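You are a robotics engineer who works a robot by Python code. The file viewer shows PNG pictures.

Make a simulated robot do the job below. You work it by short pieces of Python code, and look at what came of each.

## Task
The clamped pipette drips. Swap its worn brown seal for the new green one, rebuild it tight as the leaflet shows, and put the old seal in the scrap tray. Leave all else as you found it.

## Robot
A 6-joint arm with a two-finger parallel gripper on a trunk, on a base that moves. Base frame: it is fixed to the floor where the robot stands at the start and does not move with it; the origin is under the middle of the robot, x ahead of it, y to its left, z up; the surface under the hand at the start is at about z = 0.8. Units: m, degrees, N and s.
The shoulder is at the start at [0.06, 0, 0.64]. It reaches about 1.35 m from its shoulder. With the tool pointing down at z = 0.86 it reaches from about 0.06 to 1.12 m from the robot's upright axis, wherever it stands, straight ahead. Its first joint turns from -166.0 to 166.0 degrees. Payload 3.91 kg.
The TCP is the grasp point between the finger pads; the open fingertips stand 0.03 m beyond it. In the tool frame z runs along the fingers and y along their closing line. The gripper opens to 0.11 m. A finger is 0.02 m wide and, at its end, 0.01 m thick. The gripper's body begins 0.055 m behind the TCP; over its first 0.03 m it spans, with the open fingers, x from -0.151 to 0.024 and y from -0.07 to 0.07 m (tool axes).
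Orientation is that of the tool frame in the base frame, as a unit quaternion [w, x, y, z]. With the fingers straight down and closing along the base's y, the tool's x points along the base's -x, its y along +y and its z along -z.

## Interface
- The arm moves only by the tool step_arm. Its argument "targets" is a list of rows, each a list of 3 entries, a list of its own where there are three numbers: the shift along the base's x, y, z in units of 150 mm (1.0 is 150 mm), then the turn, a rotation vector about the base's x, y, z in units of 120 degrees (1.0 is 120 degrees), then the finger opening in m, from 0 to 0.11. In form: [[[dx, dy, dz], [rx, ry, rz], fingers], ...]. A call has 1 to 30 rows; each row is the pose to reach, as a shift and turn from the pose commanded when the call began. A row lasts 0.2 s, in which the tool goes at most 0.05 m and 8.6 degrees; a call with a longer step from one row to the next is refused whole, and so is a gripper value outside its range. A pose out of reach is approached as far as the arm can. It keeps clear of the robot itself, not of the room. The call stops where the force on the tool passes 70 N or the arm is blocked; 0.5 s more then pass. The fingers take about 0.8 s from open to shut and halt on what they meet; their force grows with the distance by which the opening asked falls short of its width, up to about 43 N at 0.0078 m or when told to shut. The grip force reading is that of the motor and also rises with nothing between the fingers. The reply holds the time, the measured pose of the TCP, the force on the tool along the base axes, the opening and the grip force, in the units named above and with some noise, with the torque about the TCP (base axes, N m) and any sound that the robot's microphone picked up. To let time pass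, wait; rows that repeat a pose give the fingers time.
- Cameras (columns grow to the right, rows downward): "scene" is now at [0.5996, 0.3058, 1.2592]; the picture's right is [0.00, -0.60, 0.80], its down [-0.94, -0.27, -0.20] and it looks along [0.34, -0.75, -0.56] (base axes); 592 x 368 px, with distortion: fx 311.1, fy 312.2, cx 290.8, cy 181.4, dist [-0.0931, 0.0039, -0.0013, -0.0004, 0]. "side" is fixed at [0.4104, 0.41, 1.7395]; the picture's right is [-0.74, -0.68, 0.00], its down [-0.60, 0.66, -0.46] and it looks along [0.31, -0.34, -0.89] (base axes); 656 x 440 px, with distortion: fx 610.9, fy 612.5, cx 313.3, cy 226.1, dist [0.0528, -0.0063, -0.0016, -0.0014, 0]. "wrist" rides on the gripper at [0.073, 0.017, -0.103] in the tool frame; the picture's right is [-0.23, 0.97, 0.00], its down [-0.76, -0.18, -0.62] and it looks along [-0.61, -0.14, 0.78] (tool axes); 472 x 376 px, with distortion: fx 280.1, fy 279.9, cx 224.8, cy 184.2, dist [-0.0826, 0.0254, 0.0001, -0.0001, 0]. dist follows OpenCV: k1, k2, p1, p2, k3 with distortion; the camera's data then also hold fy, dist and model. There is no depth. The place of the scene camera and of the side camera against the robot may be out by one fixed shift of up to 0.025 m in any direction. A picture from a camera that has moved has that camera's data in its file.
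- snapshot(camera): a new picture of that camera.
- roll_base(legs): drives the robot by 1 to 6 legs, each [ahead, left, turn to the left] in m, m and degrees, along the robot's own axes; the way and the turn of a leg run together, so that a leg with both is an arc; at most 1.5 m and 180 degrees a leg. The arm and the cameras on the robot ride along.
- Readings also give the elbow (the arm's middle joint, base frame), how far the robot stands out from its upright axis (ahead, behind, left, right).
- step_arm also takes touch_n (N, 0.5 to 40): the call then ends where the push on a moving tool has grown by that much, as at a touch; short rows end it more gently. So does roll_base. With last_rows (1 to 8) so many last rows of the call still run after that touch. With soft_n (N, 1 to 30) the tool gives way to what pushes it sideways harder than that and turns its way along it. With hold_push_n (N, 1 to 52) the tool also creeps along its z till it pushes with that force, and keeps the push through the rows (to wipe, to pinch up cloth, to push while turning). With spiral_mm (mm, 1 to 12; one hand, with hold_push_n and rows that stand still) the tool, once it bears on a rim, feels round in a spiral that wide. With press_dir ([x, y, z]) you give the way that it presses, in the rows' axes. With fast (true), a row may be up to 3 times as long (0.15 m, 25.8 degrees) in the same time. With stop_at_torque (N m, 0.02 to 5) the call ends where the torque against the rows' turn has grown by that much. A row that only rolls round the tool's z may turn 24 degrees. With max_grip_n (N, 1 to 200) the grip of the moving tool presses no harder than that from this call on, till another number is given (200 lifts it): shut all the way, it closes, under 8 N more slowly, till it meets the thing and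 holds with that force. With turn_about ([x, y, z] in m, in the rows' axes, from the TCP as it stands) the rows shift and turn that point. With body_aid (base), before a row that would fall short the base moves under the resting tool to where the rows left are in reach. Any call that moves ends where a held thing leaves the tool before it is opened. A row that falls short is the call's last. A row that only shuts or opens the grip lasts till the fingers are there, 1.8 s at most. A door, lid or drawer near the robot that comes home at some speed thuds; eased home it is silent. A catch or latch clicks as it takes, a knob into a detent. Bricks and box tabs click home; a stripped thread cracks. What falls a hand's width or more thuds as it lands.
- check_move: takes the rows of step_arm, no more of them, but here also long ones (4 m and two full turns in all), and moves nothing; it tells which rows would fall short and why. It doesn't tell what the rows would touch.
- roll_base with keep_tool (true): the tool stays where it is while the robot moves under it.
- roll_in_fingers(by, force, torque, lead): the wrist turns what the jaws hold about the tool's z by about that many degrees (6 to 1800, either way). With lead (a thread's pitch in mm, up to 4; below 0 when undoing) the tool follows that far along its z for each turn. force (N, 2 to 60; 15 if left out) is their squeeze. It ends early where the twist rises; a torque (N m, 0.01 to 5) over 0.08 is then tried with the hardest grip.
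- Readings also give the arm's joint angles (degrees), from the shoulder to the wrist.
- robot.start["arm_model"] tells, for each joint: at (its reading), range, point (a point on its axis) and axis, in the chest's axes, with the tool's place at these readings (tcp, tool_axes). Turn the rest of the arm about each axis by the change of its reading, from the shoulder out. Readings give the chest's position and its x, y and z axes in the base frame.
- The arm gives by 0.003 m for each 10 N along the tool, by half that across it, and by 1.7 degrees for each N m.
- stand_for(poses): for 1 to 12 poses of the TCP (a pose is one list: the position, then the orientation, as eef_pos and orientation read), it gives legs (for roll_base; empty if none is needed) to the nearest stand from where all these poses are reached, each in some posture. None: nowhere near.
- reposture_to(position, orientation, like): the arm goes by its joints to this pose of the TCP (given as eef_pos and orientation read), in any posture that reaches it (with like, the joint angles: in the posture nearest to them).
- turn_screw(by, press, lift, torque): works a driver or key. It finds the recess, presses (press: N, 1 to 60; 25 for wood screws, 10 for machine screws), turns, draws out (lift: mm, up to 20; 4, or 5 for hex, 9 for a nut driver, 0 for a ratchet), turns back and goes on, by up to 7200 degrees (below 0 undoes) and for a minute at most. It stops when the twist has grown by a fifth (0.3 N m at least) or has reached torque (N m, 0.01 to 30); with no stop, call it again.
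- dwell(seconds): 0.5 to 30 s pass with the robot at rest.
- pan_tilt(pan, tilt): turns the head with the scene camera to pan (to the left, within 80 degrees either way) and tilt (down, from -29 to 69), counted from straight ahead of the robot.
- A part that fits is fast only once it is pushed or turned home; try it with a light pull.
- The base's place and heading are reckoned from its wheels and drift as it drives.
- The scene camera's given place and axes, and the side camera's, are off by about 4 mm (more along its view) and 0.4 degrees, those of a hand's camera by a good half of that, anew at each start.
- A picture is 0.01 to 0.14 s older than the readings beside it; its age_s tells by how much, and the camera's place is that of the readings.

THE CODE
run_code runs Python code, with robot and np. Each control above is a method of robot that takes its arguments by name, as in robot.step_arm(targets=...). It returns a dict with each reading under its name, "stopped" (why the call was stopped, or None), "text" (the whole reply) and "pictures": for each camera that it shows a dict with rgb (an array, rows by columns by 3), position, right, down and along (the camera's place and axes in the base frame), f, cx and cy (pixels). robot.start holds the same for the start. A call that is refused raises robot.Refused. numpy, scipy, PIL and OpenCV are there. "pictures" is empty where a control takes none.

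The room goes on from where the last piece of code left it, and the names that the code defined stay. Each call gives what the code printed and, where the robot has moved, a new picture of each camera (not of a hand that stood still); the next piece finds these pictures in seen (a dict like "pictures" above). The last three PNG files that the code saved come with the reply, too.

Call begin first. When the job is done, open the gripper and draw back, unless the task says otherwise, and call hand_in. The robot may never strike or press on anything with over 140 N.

Request:
begin()

```text
The code runs in /workdir/runs/start0.
clock: 0.0
eef_pos: [0.4514, 0.3865, 1.1896]
orientation: [-0.001, -0.001, 1.0, -0.001]
contact_force: [-0.4, 0.2, -0.8]
wrist_torque: [-0.01, -0.06, -0.01]
gripper_width: 0.1099
gripper_force: 0.1
joint angles: [-44.7, -2.3, 0.0, 79.9, 0.0, 102.3, 44.7]
elbow: [0.0766, 0.0175, 1.2352]
robot x, y, heading: [0.0009, 0.0015, -0.1]
stands out: [0.605, 0.305, 0.456, 0.305]
chest position: [0.0607, 0.0008, 0.64]
chest axes: [[1.0, 0.0, -0.0022], [0.0, 1.0, -0.0013], [0.0022, 0.0013, 1.0]]
head pan, tilt: [-53.2, -19.8]
at 0 s; pictures: scene, wrist, side
```

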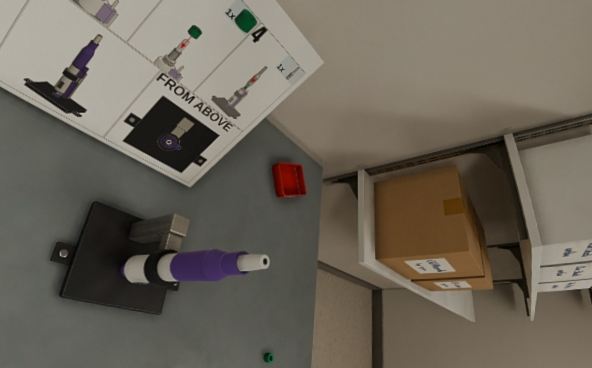

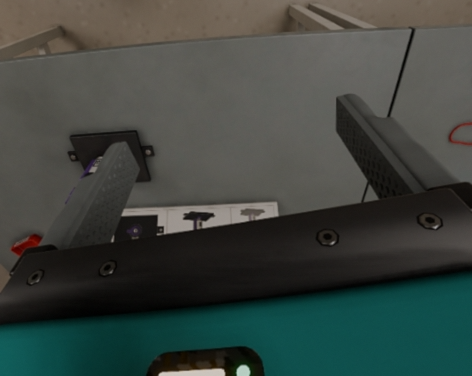

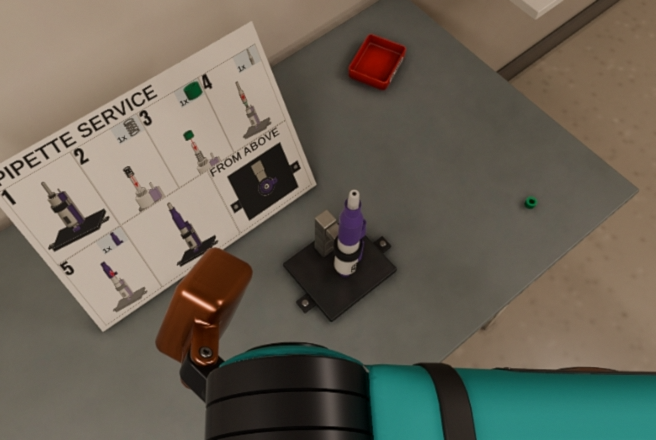

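```python
import numpy as np, cv2
from PIL import Image
print(robot.start.keys())
for k,v in robot.start.items():
    if k not in('pictures',): print(k, v)
P=robot.start['pictures']
for k,v in P.items():
    print(k,{a:(b if a!='rgb' else b.shape) for a,b in v.items()})
def up(rgb,box=None,s=3,name='a.png'):
    im=Image.fromarray(np.asarray(rgb).astype(np.uint8))
    if box: im=im.crop(box)
    im=im.resize((int(im.width*s),int(im.height*s)),Image.LANCZOS); im.save(name)
up(P['side']['rgb'],(0,10,330,340),4,'a.png')
up(P['scene']['rgb'],(0,0,340,368),3.5,'b.png')
```

```text
dict_keys(['stopped', 'text', 'clock', 'eef_pos', 'orientation', 'contact_force', 'wrist_torque', 'gripper_width', 'gripper_force', 'joint angles', 'elbow', 'robot x, y, heading', 'stands out', 'chest position', 'chest axes', 'head pan, tilt', 'pictures', 'arm_model'])
stopped None
text clock: 0.0
eef_pos: [0.4514, 0.3865, 1.1896]
orientation: [-0.001, -0.001, 1.0, -0.001]
contact_force: [-0.4, 0.2, -0.8]
wrist_torque: [-0.01, -0.06, -0.01]
gripper_width: 0.1099
gripper_force: 0.1
joint angles: [-44.7, -2.3, 0.0, 79.9, 0.0, 102.3, 44.7]
elbow: [0.0766, 0.0175, 1.2352]
robot x, y, heading: [0.0009, 0.0015, -0.1]
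stands out: [0.605, 0.305, 0.456, 0.305]
chest position: [0.0607, 0.0008, 0.64]
chest axes: [[1.0, 0.0, -0.0022], [0.0, 1.0, -0.0013], [0.0022, 0.0013, 1.0]]
head pan, tilt: [-53.2, -19.8]
clock 0.0
eef_pos [0.4514, 0.3865, 1.1896]
orientation [-0.001, -0.001, 1.0, -0.001]
contact_force [-0.4, 0.2, -0.8]
wrist_torque [-0.01, -0.06, -0.01]
gripper_width 0.1099
gripper_force 0.1
joint angles [-44.7, -2.3, 0.0, 79.9, 0.0, 102.3, 44.7]
elbow [0.0766, 0.0175, 1.2352]
robot x, y, heading [0.0009, 0.0015, -0.1]
stands out [0.605, 0.305, 0.456, 0.305]
chest position [0.0607, 0.0008, 0.64]
chest axes [[1.0, 0.0, -0.0022], [0.0, 1.0, -0.0013], [0.0022, 0.0013, 1.0]]
head pan, tilt [-53.2, -19.8]
arm_model {'at': [-44.72, -2.3, 0.0, 79.91, -0.04, 102.32, 44.71], 'range': [[-164.0, 164.0], [-84.0, 118.0], [0.0, 0.0], [2.0, 147.0], [-164.0, 164.0], [-115.0, 115.0], [-172.0, 172.0]], 'point': [[-0.0011, -0.0006, -0.1493], [-0.0014, -0.0008, 0.0007], [-0.0069, -0.0061, 0.1783], [0.0132, 0.0142, 0.5949], [0.1275, 0.1275, 0.678], [0.3855, 0.3831, 0.7587], [0.3858, 0.3832, 0.6887]], 'axis': [[0.0022, 0.0013, -1.0], [-0.7036, 0.7106, -0.0007], [0.0, 0.0, 0.0], [-0.7036, 0.7106, -0.0007], [0.6936, 0.6869, 0.217], [-0.7035, 0.7107, -0.0013], [0.0035, 0.0016, -1.0]], 'slides': [False, False, False, False, False, False, False], 'tcp': [0.3862, 0.3834, 0.5537], 'tool_axes': [[-1.0, 0.0, -0.0035], [0.0, 1.0, 0.0016], [0.0035, 0.0016, -1.0]]}
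scene {'position': array([0.5996, 0.3058, 1.2592]), 'right': array([ 8.000e-04, -5.987e-01,  8.010e-01]), 'down': array([-0.9408, -0.2719, -0.2023]), 'along': array([ 0.3389, -0.7534, -0.5635]), 'f': 311.1, 'cx': 290.8, 'cy': 181.4, 'fy': 312.2, 'dist': array([-0.0931,  0.0039, -0.0013, -0.0004,  0.    ]), 'model': 'radial', 'age_s': 0.031, 'rgb': (368, 592, 3)}
wrist {'position': array([0.3781, 0.4032, 1.2934]), 'right': array([ 0.2265,  0.974 , -0.    ]), 'down': array([ 0.7625, -0.1773,  0.6222]), 'along': array([ 0.606 , -0.1409, -0.7828]), 'f': 280.1, 'cx': 224.8, 'cy': 184.2, 'fy': 279.9, 'dist': array([-0.0826,  0.0254,  0.0001, -0.0001,  0.    ]), 'model': 'radial', 'age_s': 0.015, 'rgb': (376, 472, 3)}
side {'position': array([0.4104, 0.41  , 1.7395]), 'right': array([-0.7378, -0.675 ,  0.    ]), 'down': array([-0.6003,  0.6562, -0.4572]), 'along': array([ 0.3086, -0.3373, -0.8894]), 'f': 610.9, 'cx': 313.3, 'cy': 226.1, 'fy': 612.5, 'dist': array([ 0.0528, -0.0063, -0.0016, -0.0014,  0.    ]), 'model': 'radial', 'age_s': 0.034, 'rgb': (440, 656, 3)}
at 0 s; pictures: a.png, b.png
```

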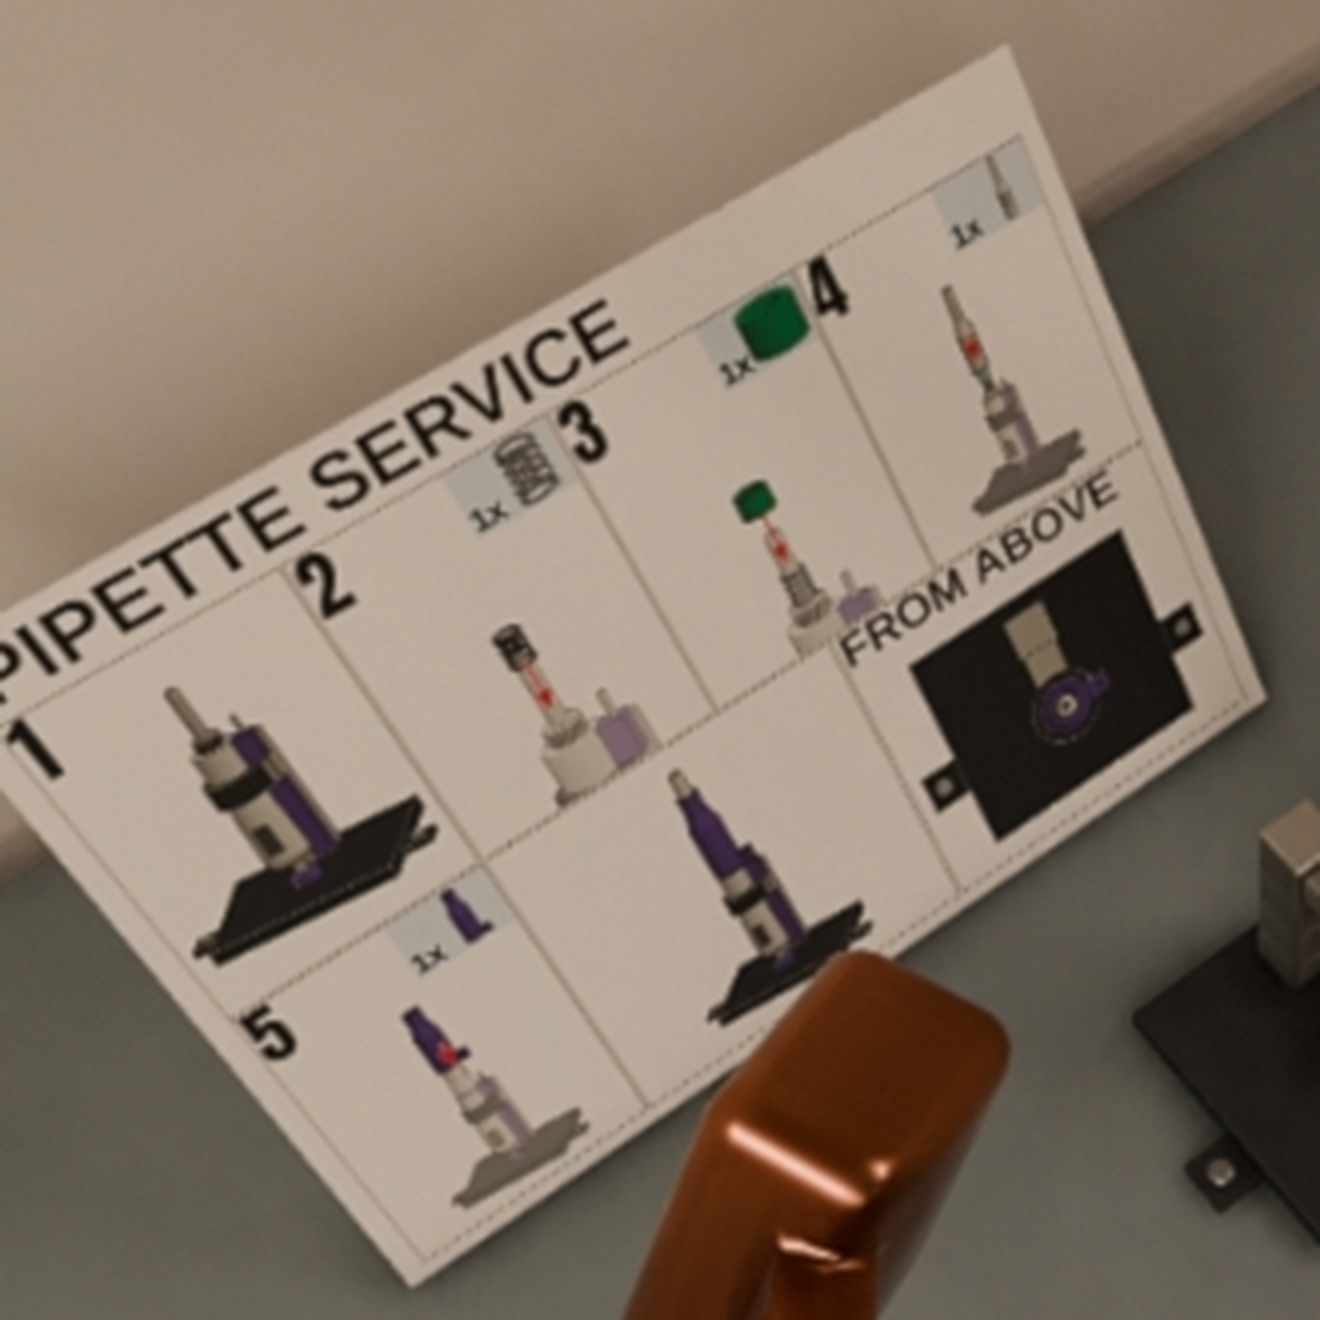

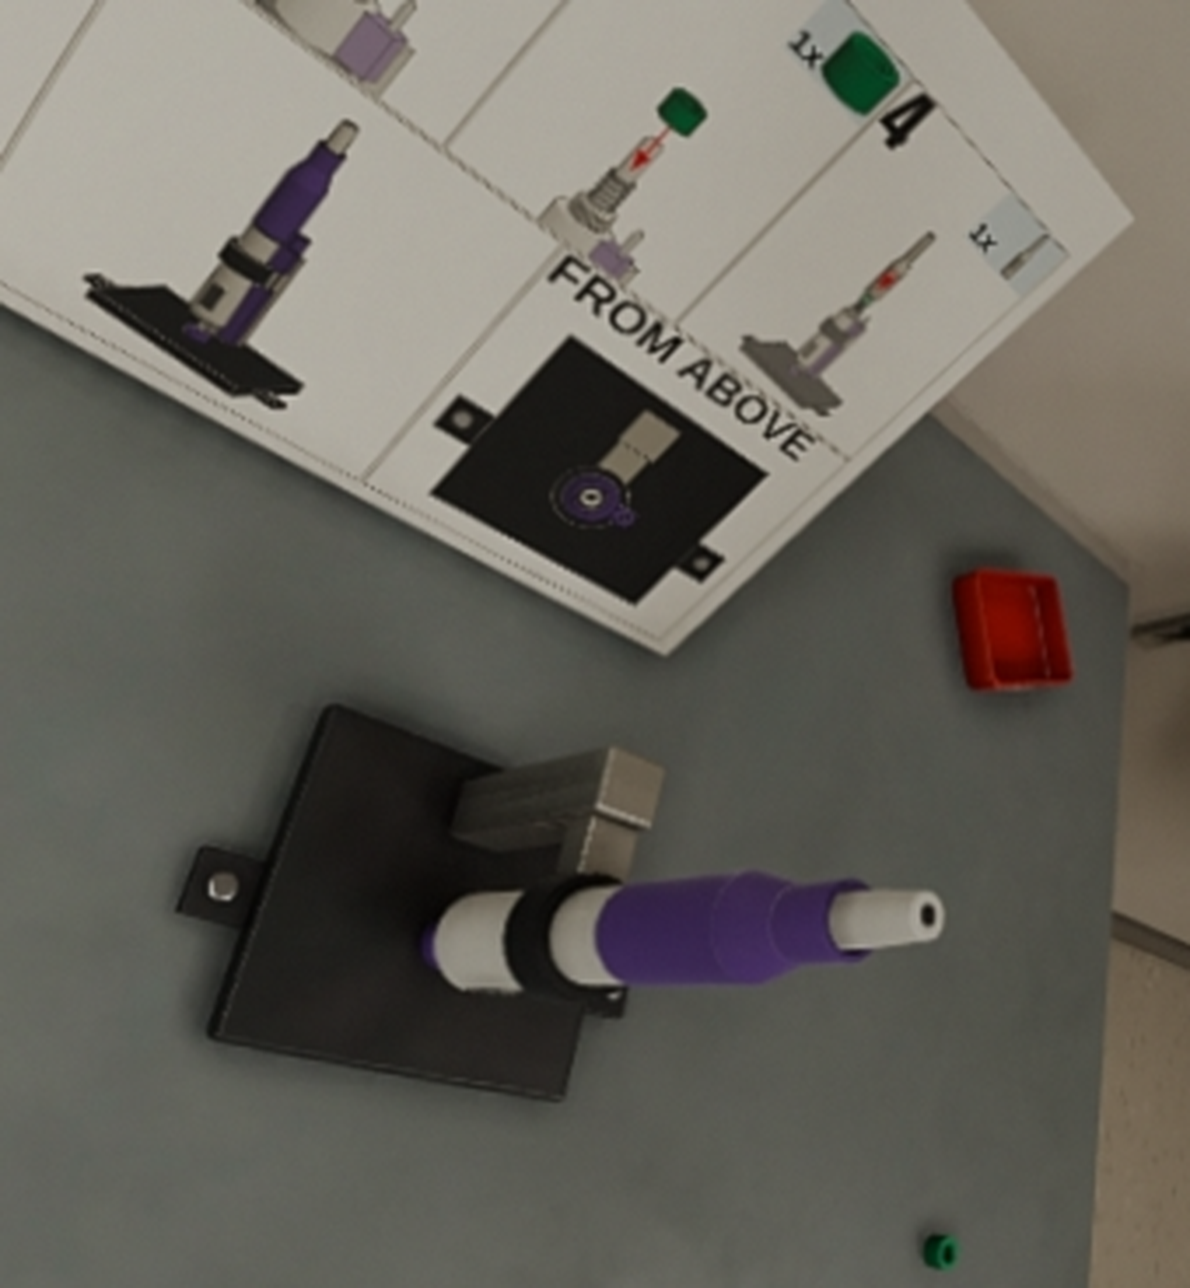

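```python
from scipy.spatial.transform import Rotation as R
def Kof(c): return np.array([[c['f'],0,c['cx']],[0,c.get('fy',c['f']),c['cy']],[0,0,1]])
def Rof(c): return np.stack([c['right'],c['down'],c['along']],1).astype(float)
def ray(c,u,v):
    p=cv2.undistortPointsIter(np.array([[[u,v]]],float),Kof(c),np.array(c['dist'],float),None,None,(3,100,1e-9))[0,0]
    d=Rof(c)@np.array([p[0],p[1],1]); return np.array(c['position'],float),d/np.linalg.norm(d)
def proj(c,X):
    X=np.atleast_2d(np.array(X,float)); Xc=(X-c['position'])@Rof(c)
    p,_=cv2.projectPoints(Xc,np.zeros(3),np.zeros(3),Kof(c),np.array(c['dist'],float)); return p[:,0]
def onz(c,u,v,z):
    o,d=ray(c,u,v); return o+d*(z-o[2])/d[2]
def tri(obs):
    A=np.zeros((3,3));b=np.zeros(3);rs=[]
    for c,u,v in obs:
        o,d=ray(c,u,v);M=np.eye(3)-np.outer(d,d);A+=M;b+=M@o;rs.append((o,M))
    X=np.linalg.solve(A,b); return X,[round(float(np.linalg.norm(M@(X-o))),4) for o,M in rs]
np.set_printoptions(precision=4,suppress=True)
S0=P
sc,sd,wr=P['scene'],P['side'],P['wrist']
print('tip',tri([(sc,265,261.5),(sd,354.5,193.5)]))
print('seal',tri([(sc,269,357.5),(sd,531,201)]))
print('tray',tri([(sc,290,180),(sd,377,61)]))
print('bolt',tri([(sc,63.5,253),(sd,305,303),(wr,149,152)]))
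print('bolt2',tri([(sd,384,243),(wr,72,157)]))
print('leaf corner',tri([(sc,190,187),(sd,316.5,185)]))
print('leaf top corner',tri([(sc,324,62),(sd,251.5,21)]))
print('post',tri([(sc,181,224),(sd,325,218)]))
up(sd['rgb'],(270,170,420,330),7,'a.png')
up(wr['rgb'],None,2.5,'b.png')
```

```text
tip (array([0.6302, 0.0896, 1.0715]), [0.0047, 0.0047])
seal (array([ 0.4794, -0.2202,  0.8191]), [0.0086, 0.0086])
tray (array([ 0.8828, -0.3006,  0.8045]), [0.0061, 0.0061])
bolt (array([0.6466, 0.1709, 0.7926]), [0.0063, 0.0092, 0.0057])
bolt2 (array([ 0.6368, -0.0251,  0.7515]), [0.0001, 0.0001])
leaf corner (array([ 0.7873, -0.0151,  0.7884]), [0.0048, 0.0048])
leaf top corner (array([ 0.9381, -0.0345,  1.0687]), [0.0018, 0.0018])
post (array([0.6848, 0.0808, 0.922 ]), [0.0056, 0.0056])
at 0 s; pictures: a.png, b.png
```

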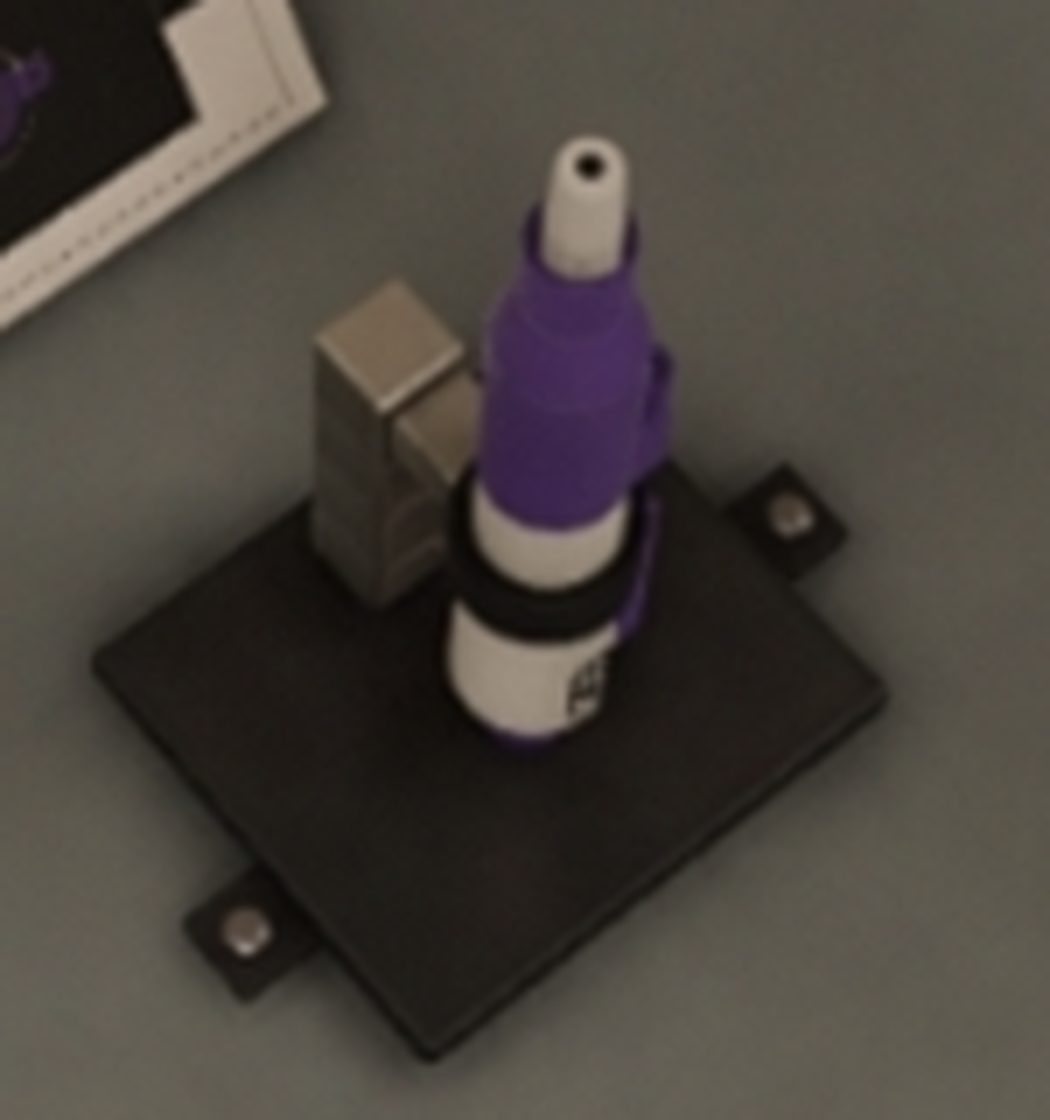

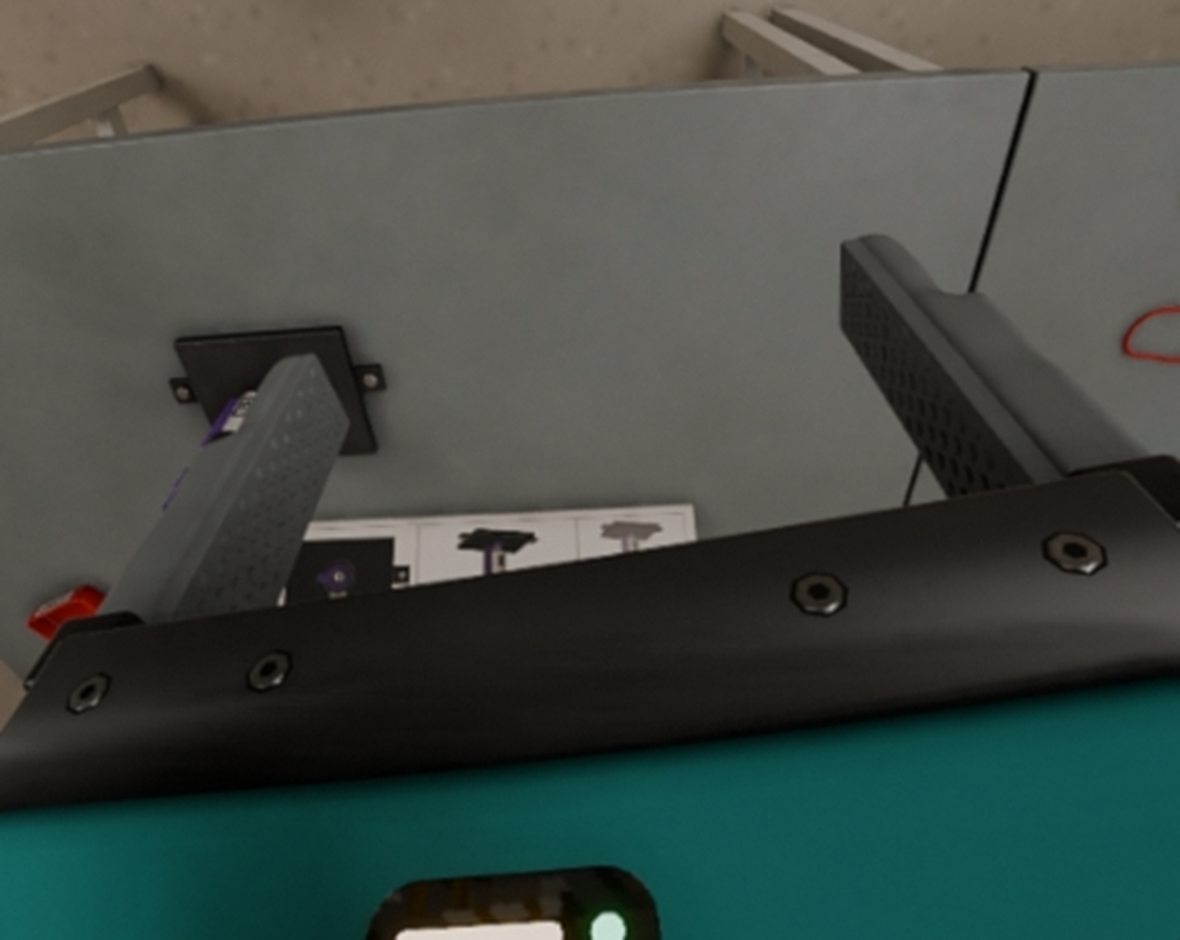

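```python
def show(r,keys=('clock','eef_pos','orientation','contact_force','wrist_torque','gripper_width','gripper_force','joint angles','stopped')):
    print({k:r.get(k) for k in keys})
def cam(c): return {a:c[a] for a in('position','right','down','along')}
r=robot.pan_tilt(pan=-30,tilt=-19.8); print(r['text'])
print(cam(r['pictures']['scene']) if 'scene' in r['pictures'] else r['pictures'].keys())
```

```text
clock: 1.3
eef_pos: [0.4516, 0.3867, 1.1893]
orientation: [-0.001, -0.001, 1.0, -0.001]
contact_force: [-0.5, 0.3, -0.2]
wrist_torque: [0.01, 0.01, -0.02]
gripper_width: 0.1099
gripper_force: 0.0
joint angles: [-44.7, -2.3, 0.0, 79.9, 0.0, 102.4, 44.7]
elbow: [0.0766, 0.0175, 1.2352]
robot x, y, heading: [0.0009, 0.0015, -0.1]
stands out: [0.605, 0.305, 0.457, 0.305]
chest position: [0.0607, 0.0008, 0.64]
chest axes: [[1.0, 0.0, -0.0022], [0.0, 1.0, -0.0013], [0.0022, 0.0013, 1.0]]
head pan, tilt: [-30.0, -19.8]
dict_keys([])
at 1 s; pictures: scene, wrist, side
```

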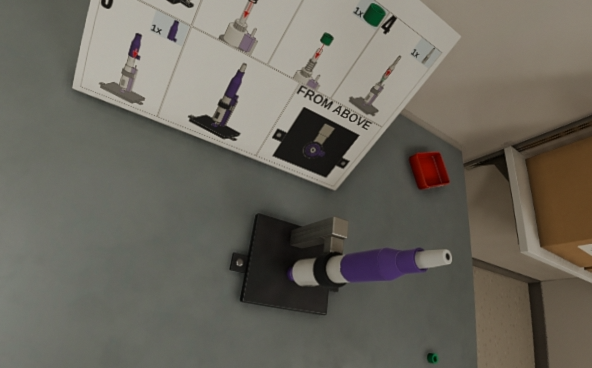

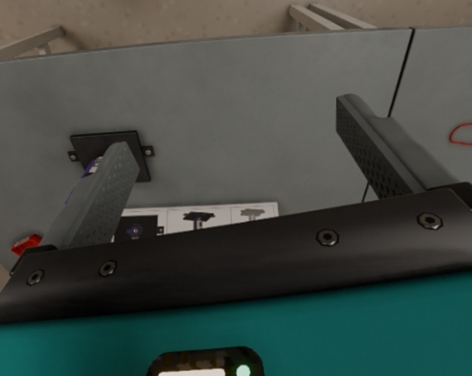

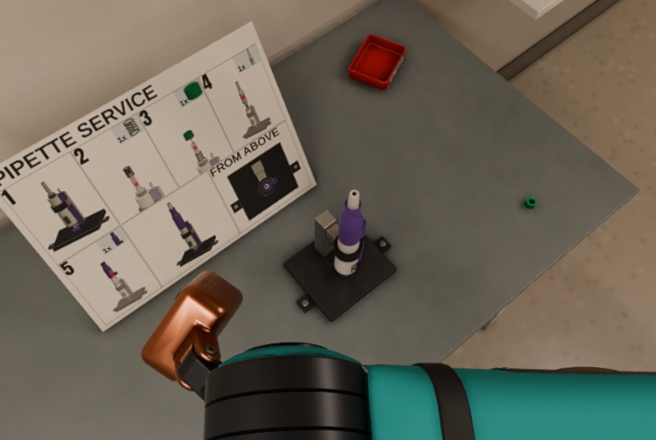

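```python
def snap(n): 
    return robot.snapshot(camera=n)['pictures'][n]
print(cam(seen['scene']))
robot.pan_tilt(pan=-15,tilt=-29); c1=snap('scene'); print(cam(c1)); up(c1['rgb'],None,2.2,'a.png')
robot.pan_tilt(pan=0,tilt=0); c2=snap('scene'); print(cam(c2)); up(c2['rgb'],None,2.2,'b.png')
robot.pan_tilt(pan=0,tilt=50); c3=snap('scene'); print(cam(c3)); up(c3['rgb'],None,2.2,'c.png')
```

```text
{'position': array([0.5998, 0.3362, 1.2319]), 'right': array([ 0.001 , -0.8646,  0.5024]), 'down': array([-0.9412, -0.1705, -0.2917]), 'along': array([ 0.3379, -0.4726, -0.8139])}
{'position': array([0.6145, 0.3632, 1.2321]), 'right': array([ 0.0005, -0.9648,  0.263 ]), 'down': array([-0.8787, -0.1259, -0.4604]), 'along': array([ 0.4774, -0.2309, -0.8478])}
{'position': array([0.562 , 0.3867, 1.2029]), 'right': array([ 0.    , -1.    ,  0.0018]), 'down': array([-1.    ,  0.    ,  0.0005]), 'along': array([-0.0005, -0.0018, -1.    ])}
{'position': array([0.5004, 0.3867, 1.2061]), 'right': array([ 0.    , -1.    ,  0.0018]), 'down': array([-0.8655,  0.0009,  0.501 ]), 'along': array([-0.501 , -0.0015, -0.8655])}
at 5 s; pictures: scene, wrist, side, a.png, b.png, c.png
```

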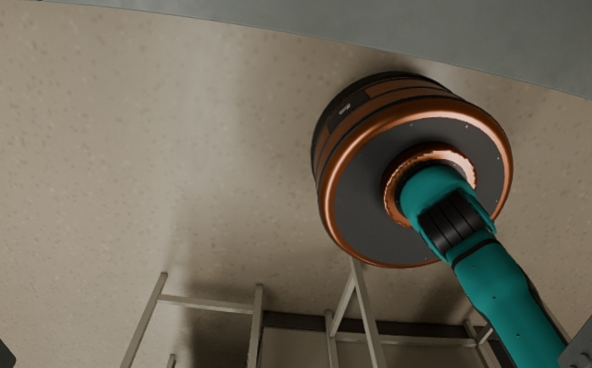

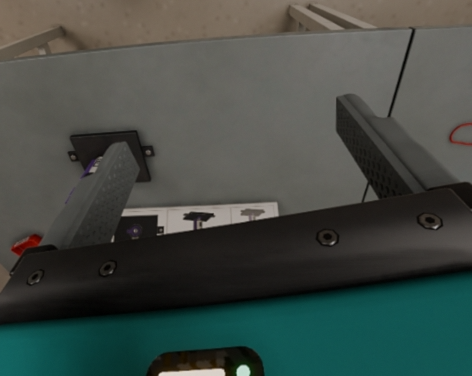

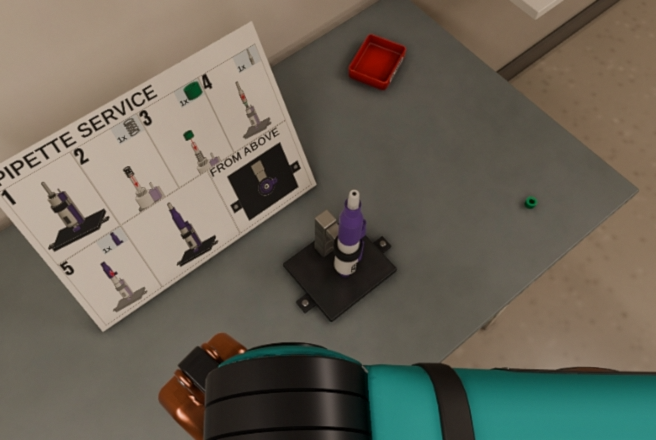

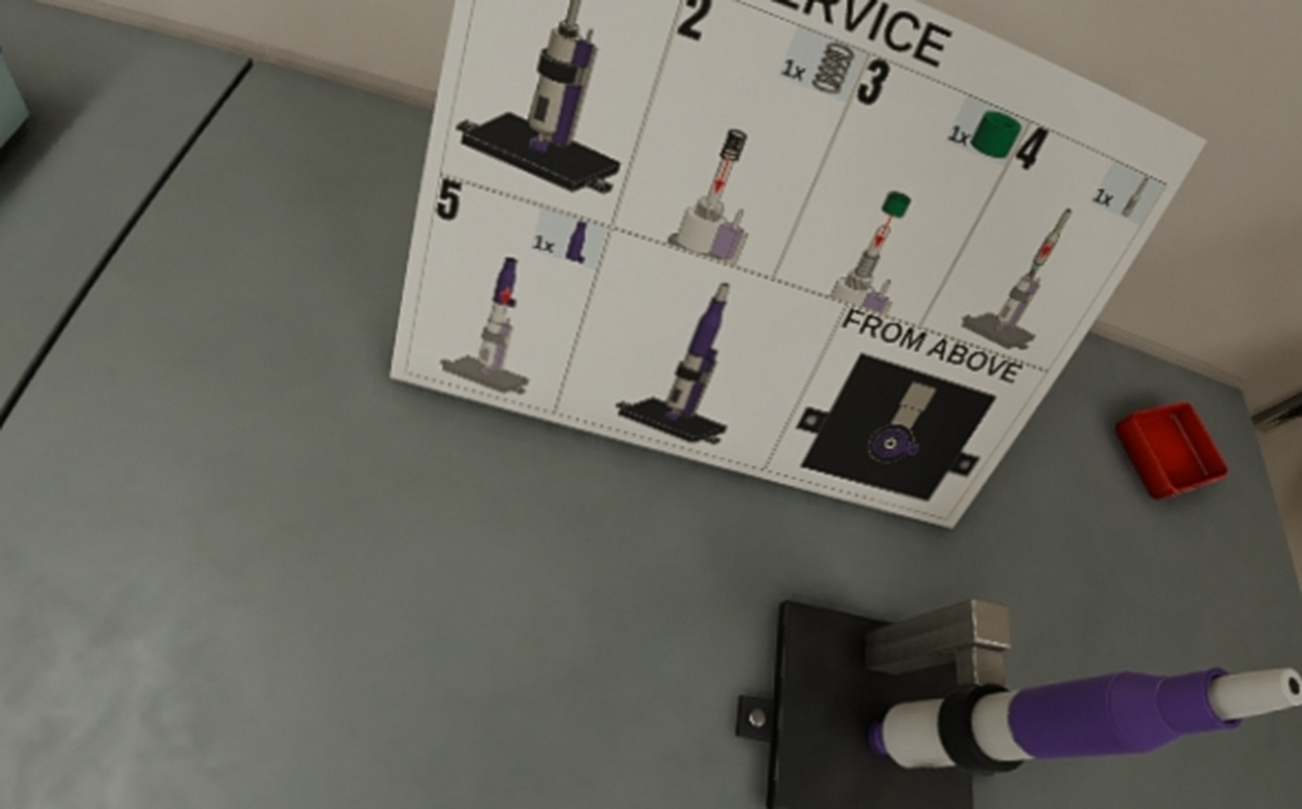

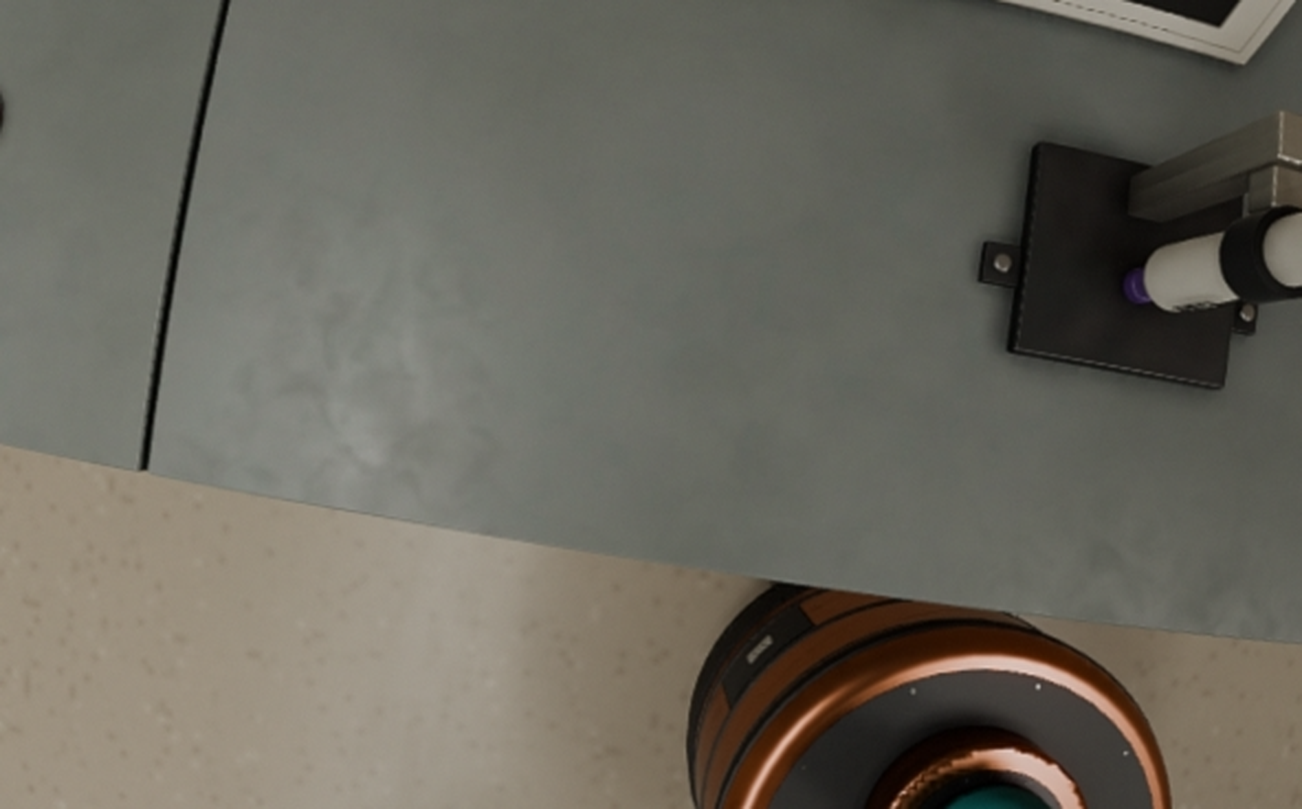

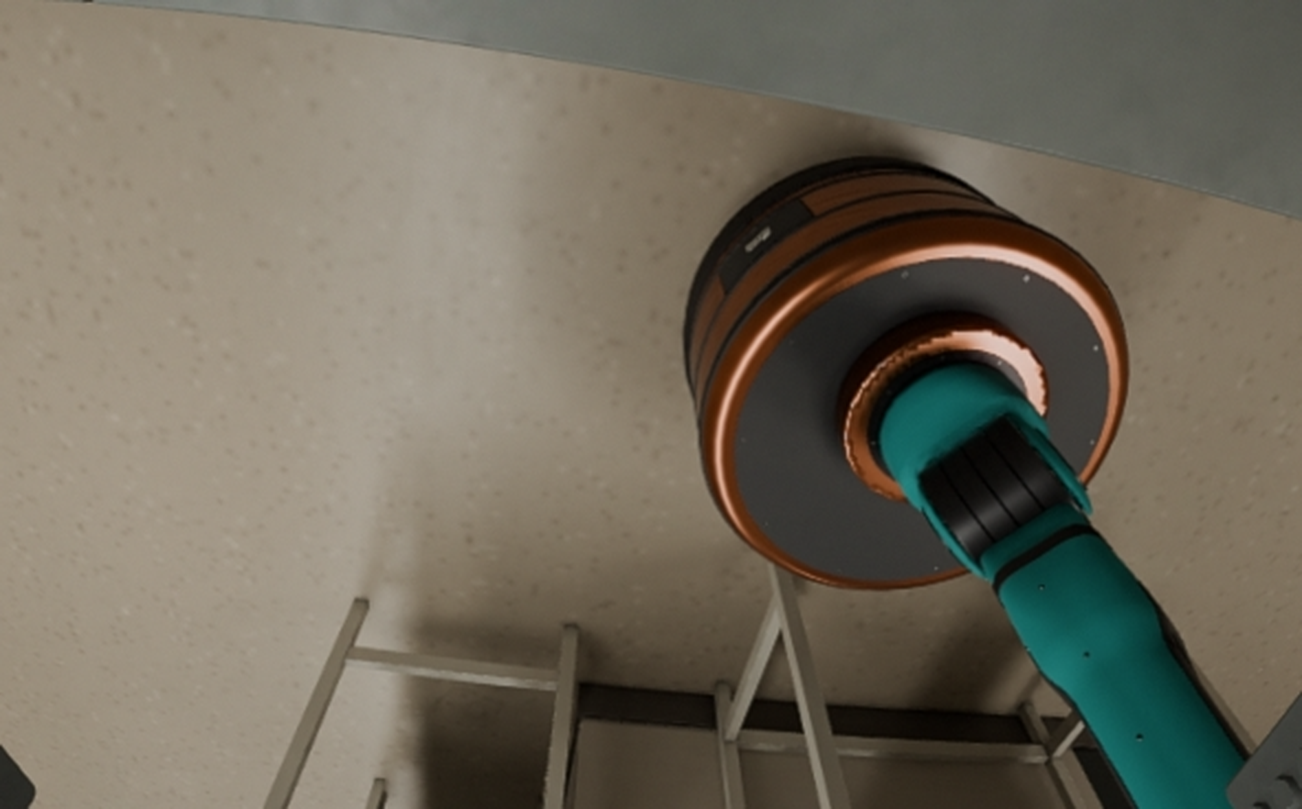

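```python
r=robot.dwell(seconds=0.5); print(r['text'])
r=robot.pan_tilt(pan=0,tilt=-29); print(r['head pan, tilt'], r['stopped'], r['stands out'])
c=snap('scene'); print(cam(c))
```

```text
clock: 5.6
eef_pos: [0.4516, 0.3867, 1.1893]
orientation: [-0.001, -0.001, 1.0, -0.001]
contact_force: [0.2, -0.6, 0.1]
mean force: [0.0, 0.08, -0.15]
wrist_torque: [-0.01, 0.01, -0.03]
gripper_width: 0.1099
gripper_force: 0.1
joint angles: [-44.7, -2.3, 0.0, 79.9, 0.0, 102.4, 44.7]
elbow: [0.0766, 0.0175, 1.2352]
robot x, y, heading: [0.0009, 0.0015, -0.1]
stands out: [0.562, 0.305, 0.457, 0.305]
chest position: [0.0607, 0.0008, 0.64]
chest axes: [[1.0, 0.0, -0.0022], [0.0, 1.0, -0.0013], [0.0022, 0.0013, 1.0]]
head pan, tilt: [0.0, 30.0]
[0.0, -28.7] None [0.615, 0.305, 0.457, 0.305]
{'position': array([0.6145, 0.3867, 1.229 ]), 'right': array([ 0.    , -1.    ,  0.0018]), 'down': array([-0.8783, -0.0008, -0.4781]), 'along': array([ 0.4781, -0.0016, -0.8783])}
at 7 s; pictures: scene, wrist, side
```

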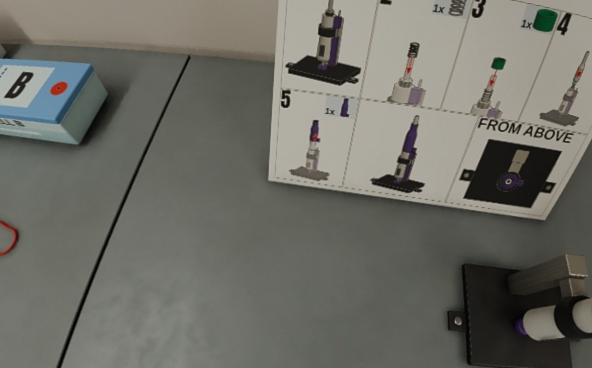

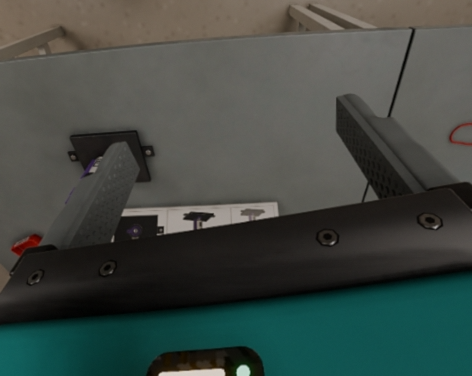

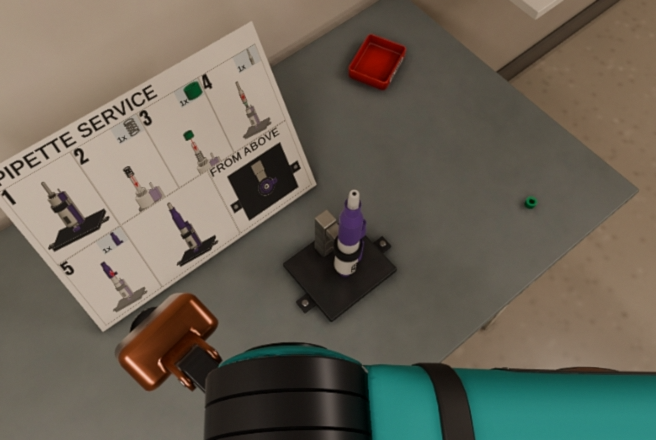

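```python
R0=np.array([[-1,0,0],[0,1,0],[0,0,-1.]])
last=r
def Rq(q): return R.from_quat([q[1],q[2],q[3],q[0]]).as_matrix()
def Rz(a): return R.from_euler('z',a,degrees=True).as_matrix()
def Ry(a): return R.from_euler('y',a,degrees=True).as_matrix()
def Rx(a): return R.from_euler('x',a,degrees=True).as_matrix()
G=0.11
def state():
    global last
    last=robot.snapshot(camera='wrist'); return last
def pose(r=None):
    r=r or last
    return np.array(r['eef_pos']),Rq(r['orientation'])
def yaw_of(M): 
    D=M@R0.T; return np.degrees(np.arctan2(D[1,0],D[0,0]))
def rel(dp=(0,0,0),rv=(0,0,0),g=None,step=0.03,astep=6,hold=0,n=None,**kw):
    global last,G
    if g is not None: G=g
    dp=np.array(dp,float); rv=np.array(rv,float)
    if n is None: n=int(max(1,np.ceil(np.linalg.norm(dp)/step),np.ceil(np.linalg.norm(rv)/astep)))
    if n+hold>30:
        k=int(np.ceil(n/(30-hold)))
        for i in range(k):
            r=rel(dp/k,rv/k,None,n=int(np.ceil(n/k)),hold=hold if i==k-1 else 0,**kw)
            if r['stopped']: break
        return r
    rows=[[list(dp*(i+1)/n/0.15),list(rv*(i+1)/n/120),G] for i in range(n)]
    rows+= [rows[-1]]*hold
    last=robot.step_arm(targets=rows,**kw)
    if last['stopped']: print('STOP:',last['stopped'])
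    return last
def goto(p=None,M=None,**kw):
    p0,M0=pose()
    dp=np.zeros(3) if p is None else np.array(p,float)-p0
    rv=np.zeros(3) if M is None else np.degrees(R.from_matrix(M@M0.T).as_rotvec())
    return rel(dp,rv,**kw)
def head(p,t):
    global last
    last=robot.pan_tilt(pan=p,tilt=t); return last
def st(r=None):
    r=r or last; p,M=pose(r)
    print('t',r['clock'],'p',p,'yaw %.1f'%yaw_of(M),'z',M[:,2],'F',r.get('mean force',r['contact_force']),'T',r['wrist_torque'],'w',r['gripper_width'],'gf',r['gripper_force'],'J',r['joint angles'], {k:v for k,v in r.items() if 'sound' in k or 'heard' in k})
print(state().keys())
goto([0.55,0.25,1.14],Ry(-30)@R0); st()
c=snap('scene'); print(cam(c)); up(c['rgb'],None,2.5,'a.png')
```

```text
dict_keys(['stopped', 'text', 'taken', 'pictures'])
Traceback (most recent call last):
  File "code6", line 45, in <module>
    goto([0.55,0.25,1.14],Ry(-30)@R0); st()
    ~~~~^^^^^^^^^^^^^^^^^^^^^^^^^^^^^
  File "code6", line 34, in goto
    p0,M0=pose()
          ~~~~^^
  File "code6", line 14, in pose
    return np.array(r['eef_pos']),Rq(r['orientation'])
                    ~^^^^^^^^^^^
KeyError: 'eef_pos'
at 7 s; pictures: none, as the robot has not moved
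```

```python
def state(t=0.5):
    global last
    last=robot.dwell(seconds=t); return last
state()
goto([0.55,0.25,1.14],Ry(-30)@R0); st()
c=snap('scene'); print(cam(c)); up(c['rgb'],None,2.5,'a.png')
```

```text
t 10.2 p [0.5499 0.2508 1.1407] yaw -0.2 z [ 0.5003  0.0014 -0.8659] F [-0.4, 0.3, -0.8] T [0.0, -0.01, -0.01] w 0.1099 gf 0.0 J [-32.9, -12.5, 0.0, 97.8, -16.9, 69.5, 35.3] {}
{'position': array([0.6704, 0.2493, 1.2578]), 'right': array([-0.0004, -1.    , -0.0022]), 'down': array([-0.5178,  0.0021, -0.8555]), 'along': array([ 0.8555,  0.0008, -0.5178])}
at 10 s; pictures: scene, wrist, side, a.png
```

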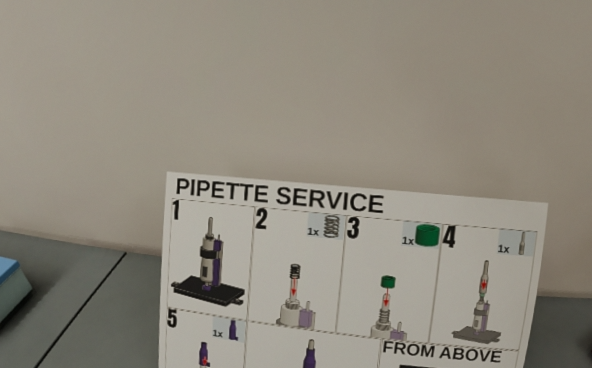

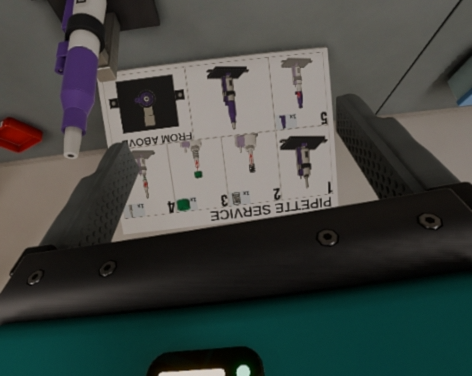

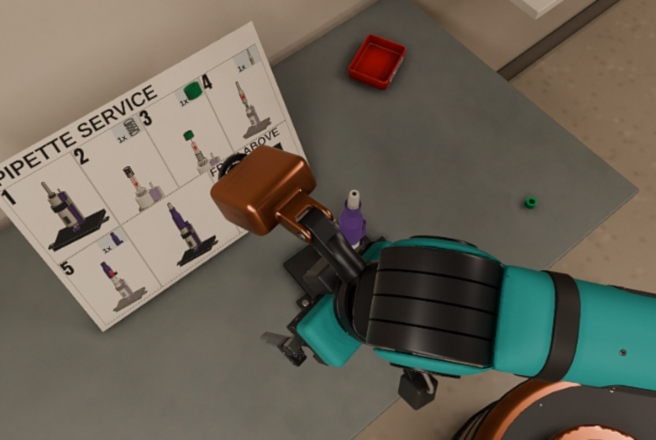

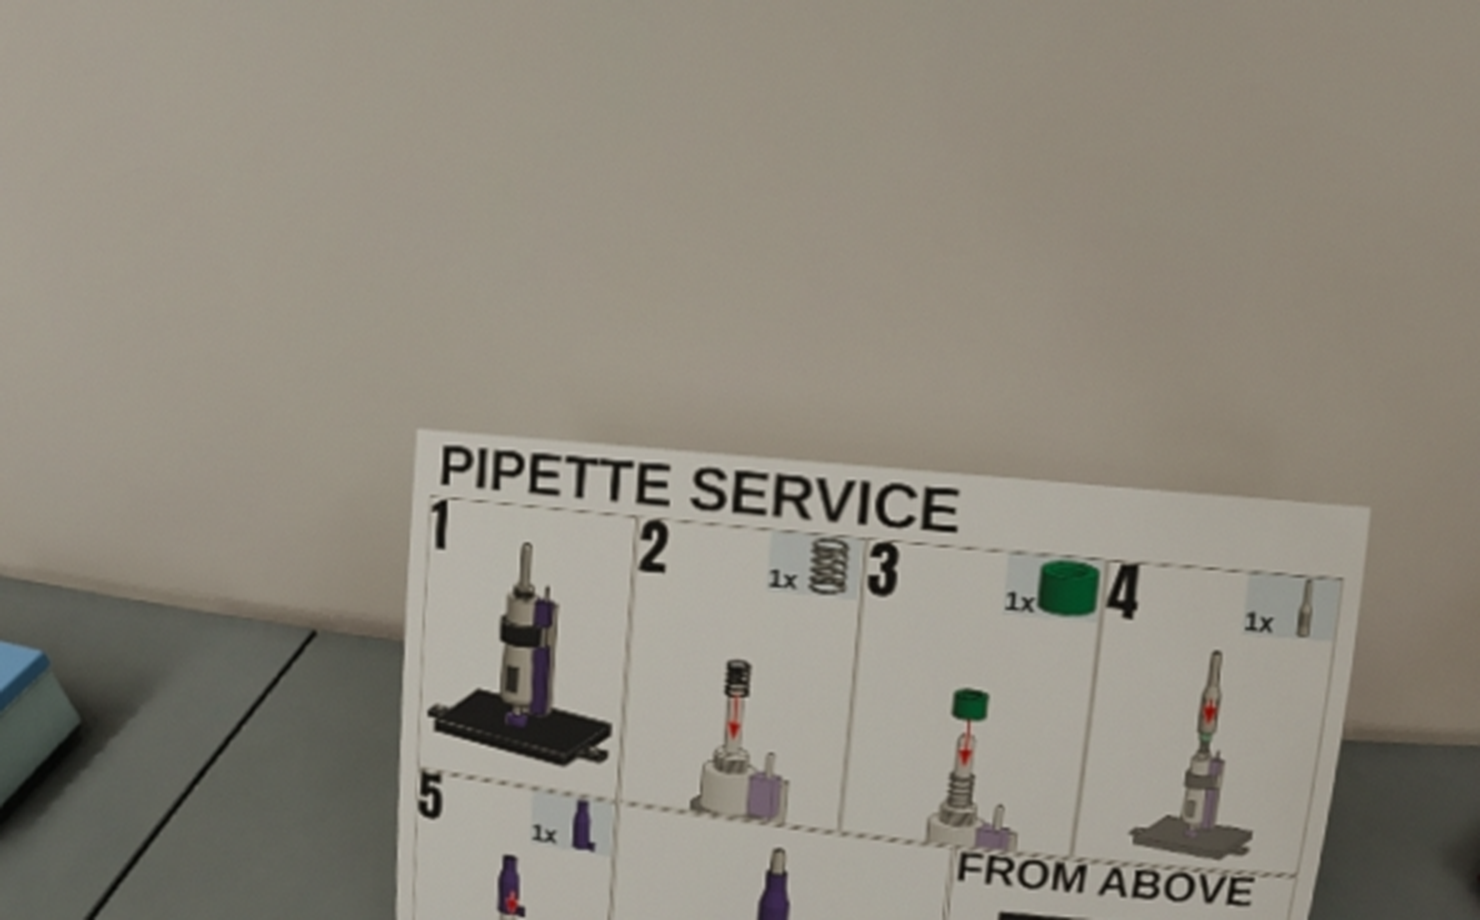

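```python
goto([0.69,0.24,1.03],Ry(-30)@R0); st()
head(0,-20); c=snap('scene'); print(cam(c)); up(c['rgb'],None,2.5,'a.png'); L1=c
head(-25,-20); c=snap('scene'); up(c['rgb'],None,2.5,'b.png'); L2=c
head(-10,10); c=snap('scene'); up(c['rgb'],None,2.5,'c.png'); L3=c
```

```text
t 12.0 p [0.6867 0.2383 1.0324] yaw -0.2 z [ 0.5003  0.0014 -0.8659] F [-1.6, 0.1, 0.4] T [0.0, 0.02, -0.01] w 0.1099 gf 0.1 J [-24.4, -2.2, 0.0, 99.4, -14.4, 55.7, 29.7] {}
{'position': array([0.8008, 0.2373, 1.1313]), 'right': array([-0.0004, -1.    , -0.0019]), 'down': array([-0.6419,  0.0018, -0.7668]), 'along': array([ 0.7668,  0.0009, -0.6419])}
at 16 s; pictures: scene, wrist, side, a.png, b.png, c.png
```

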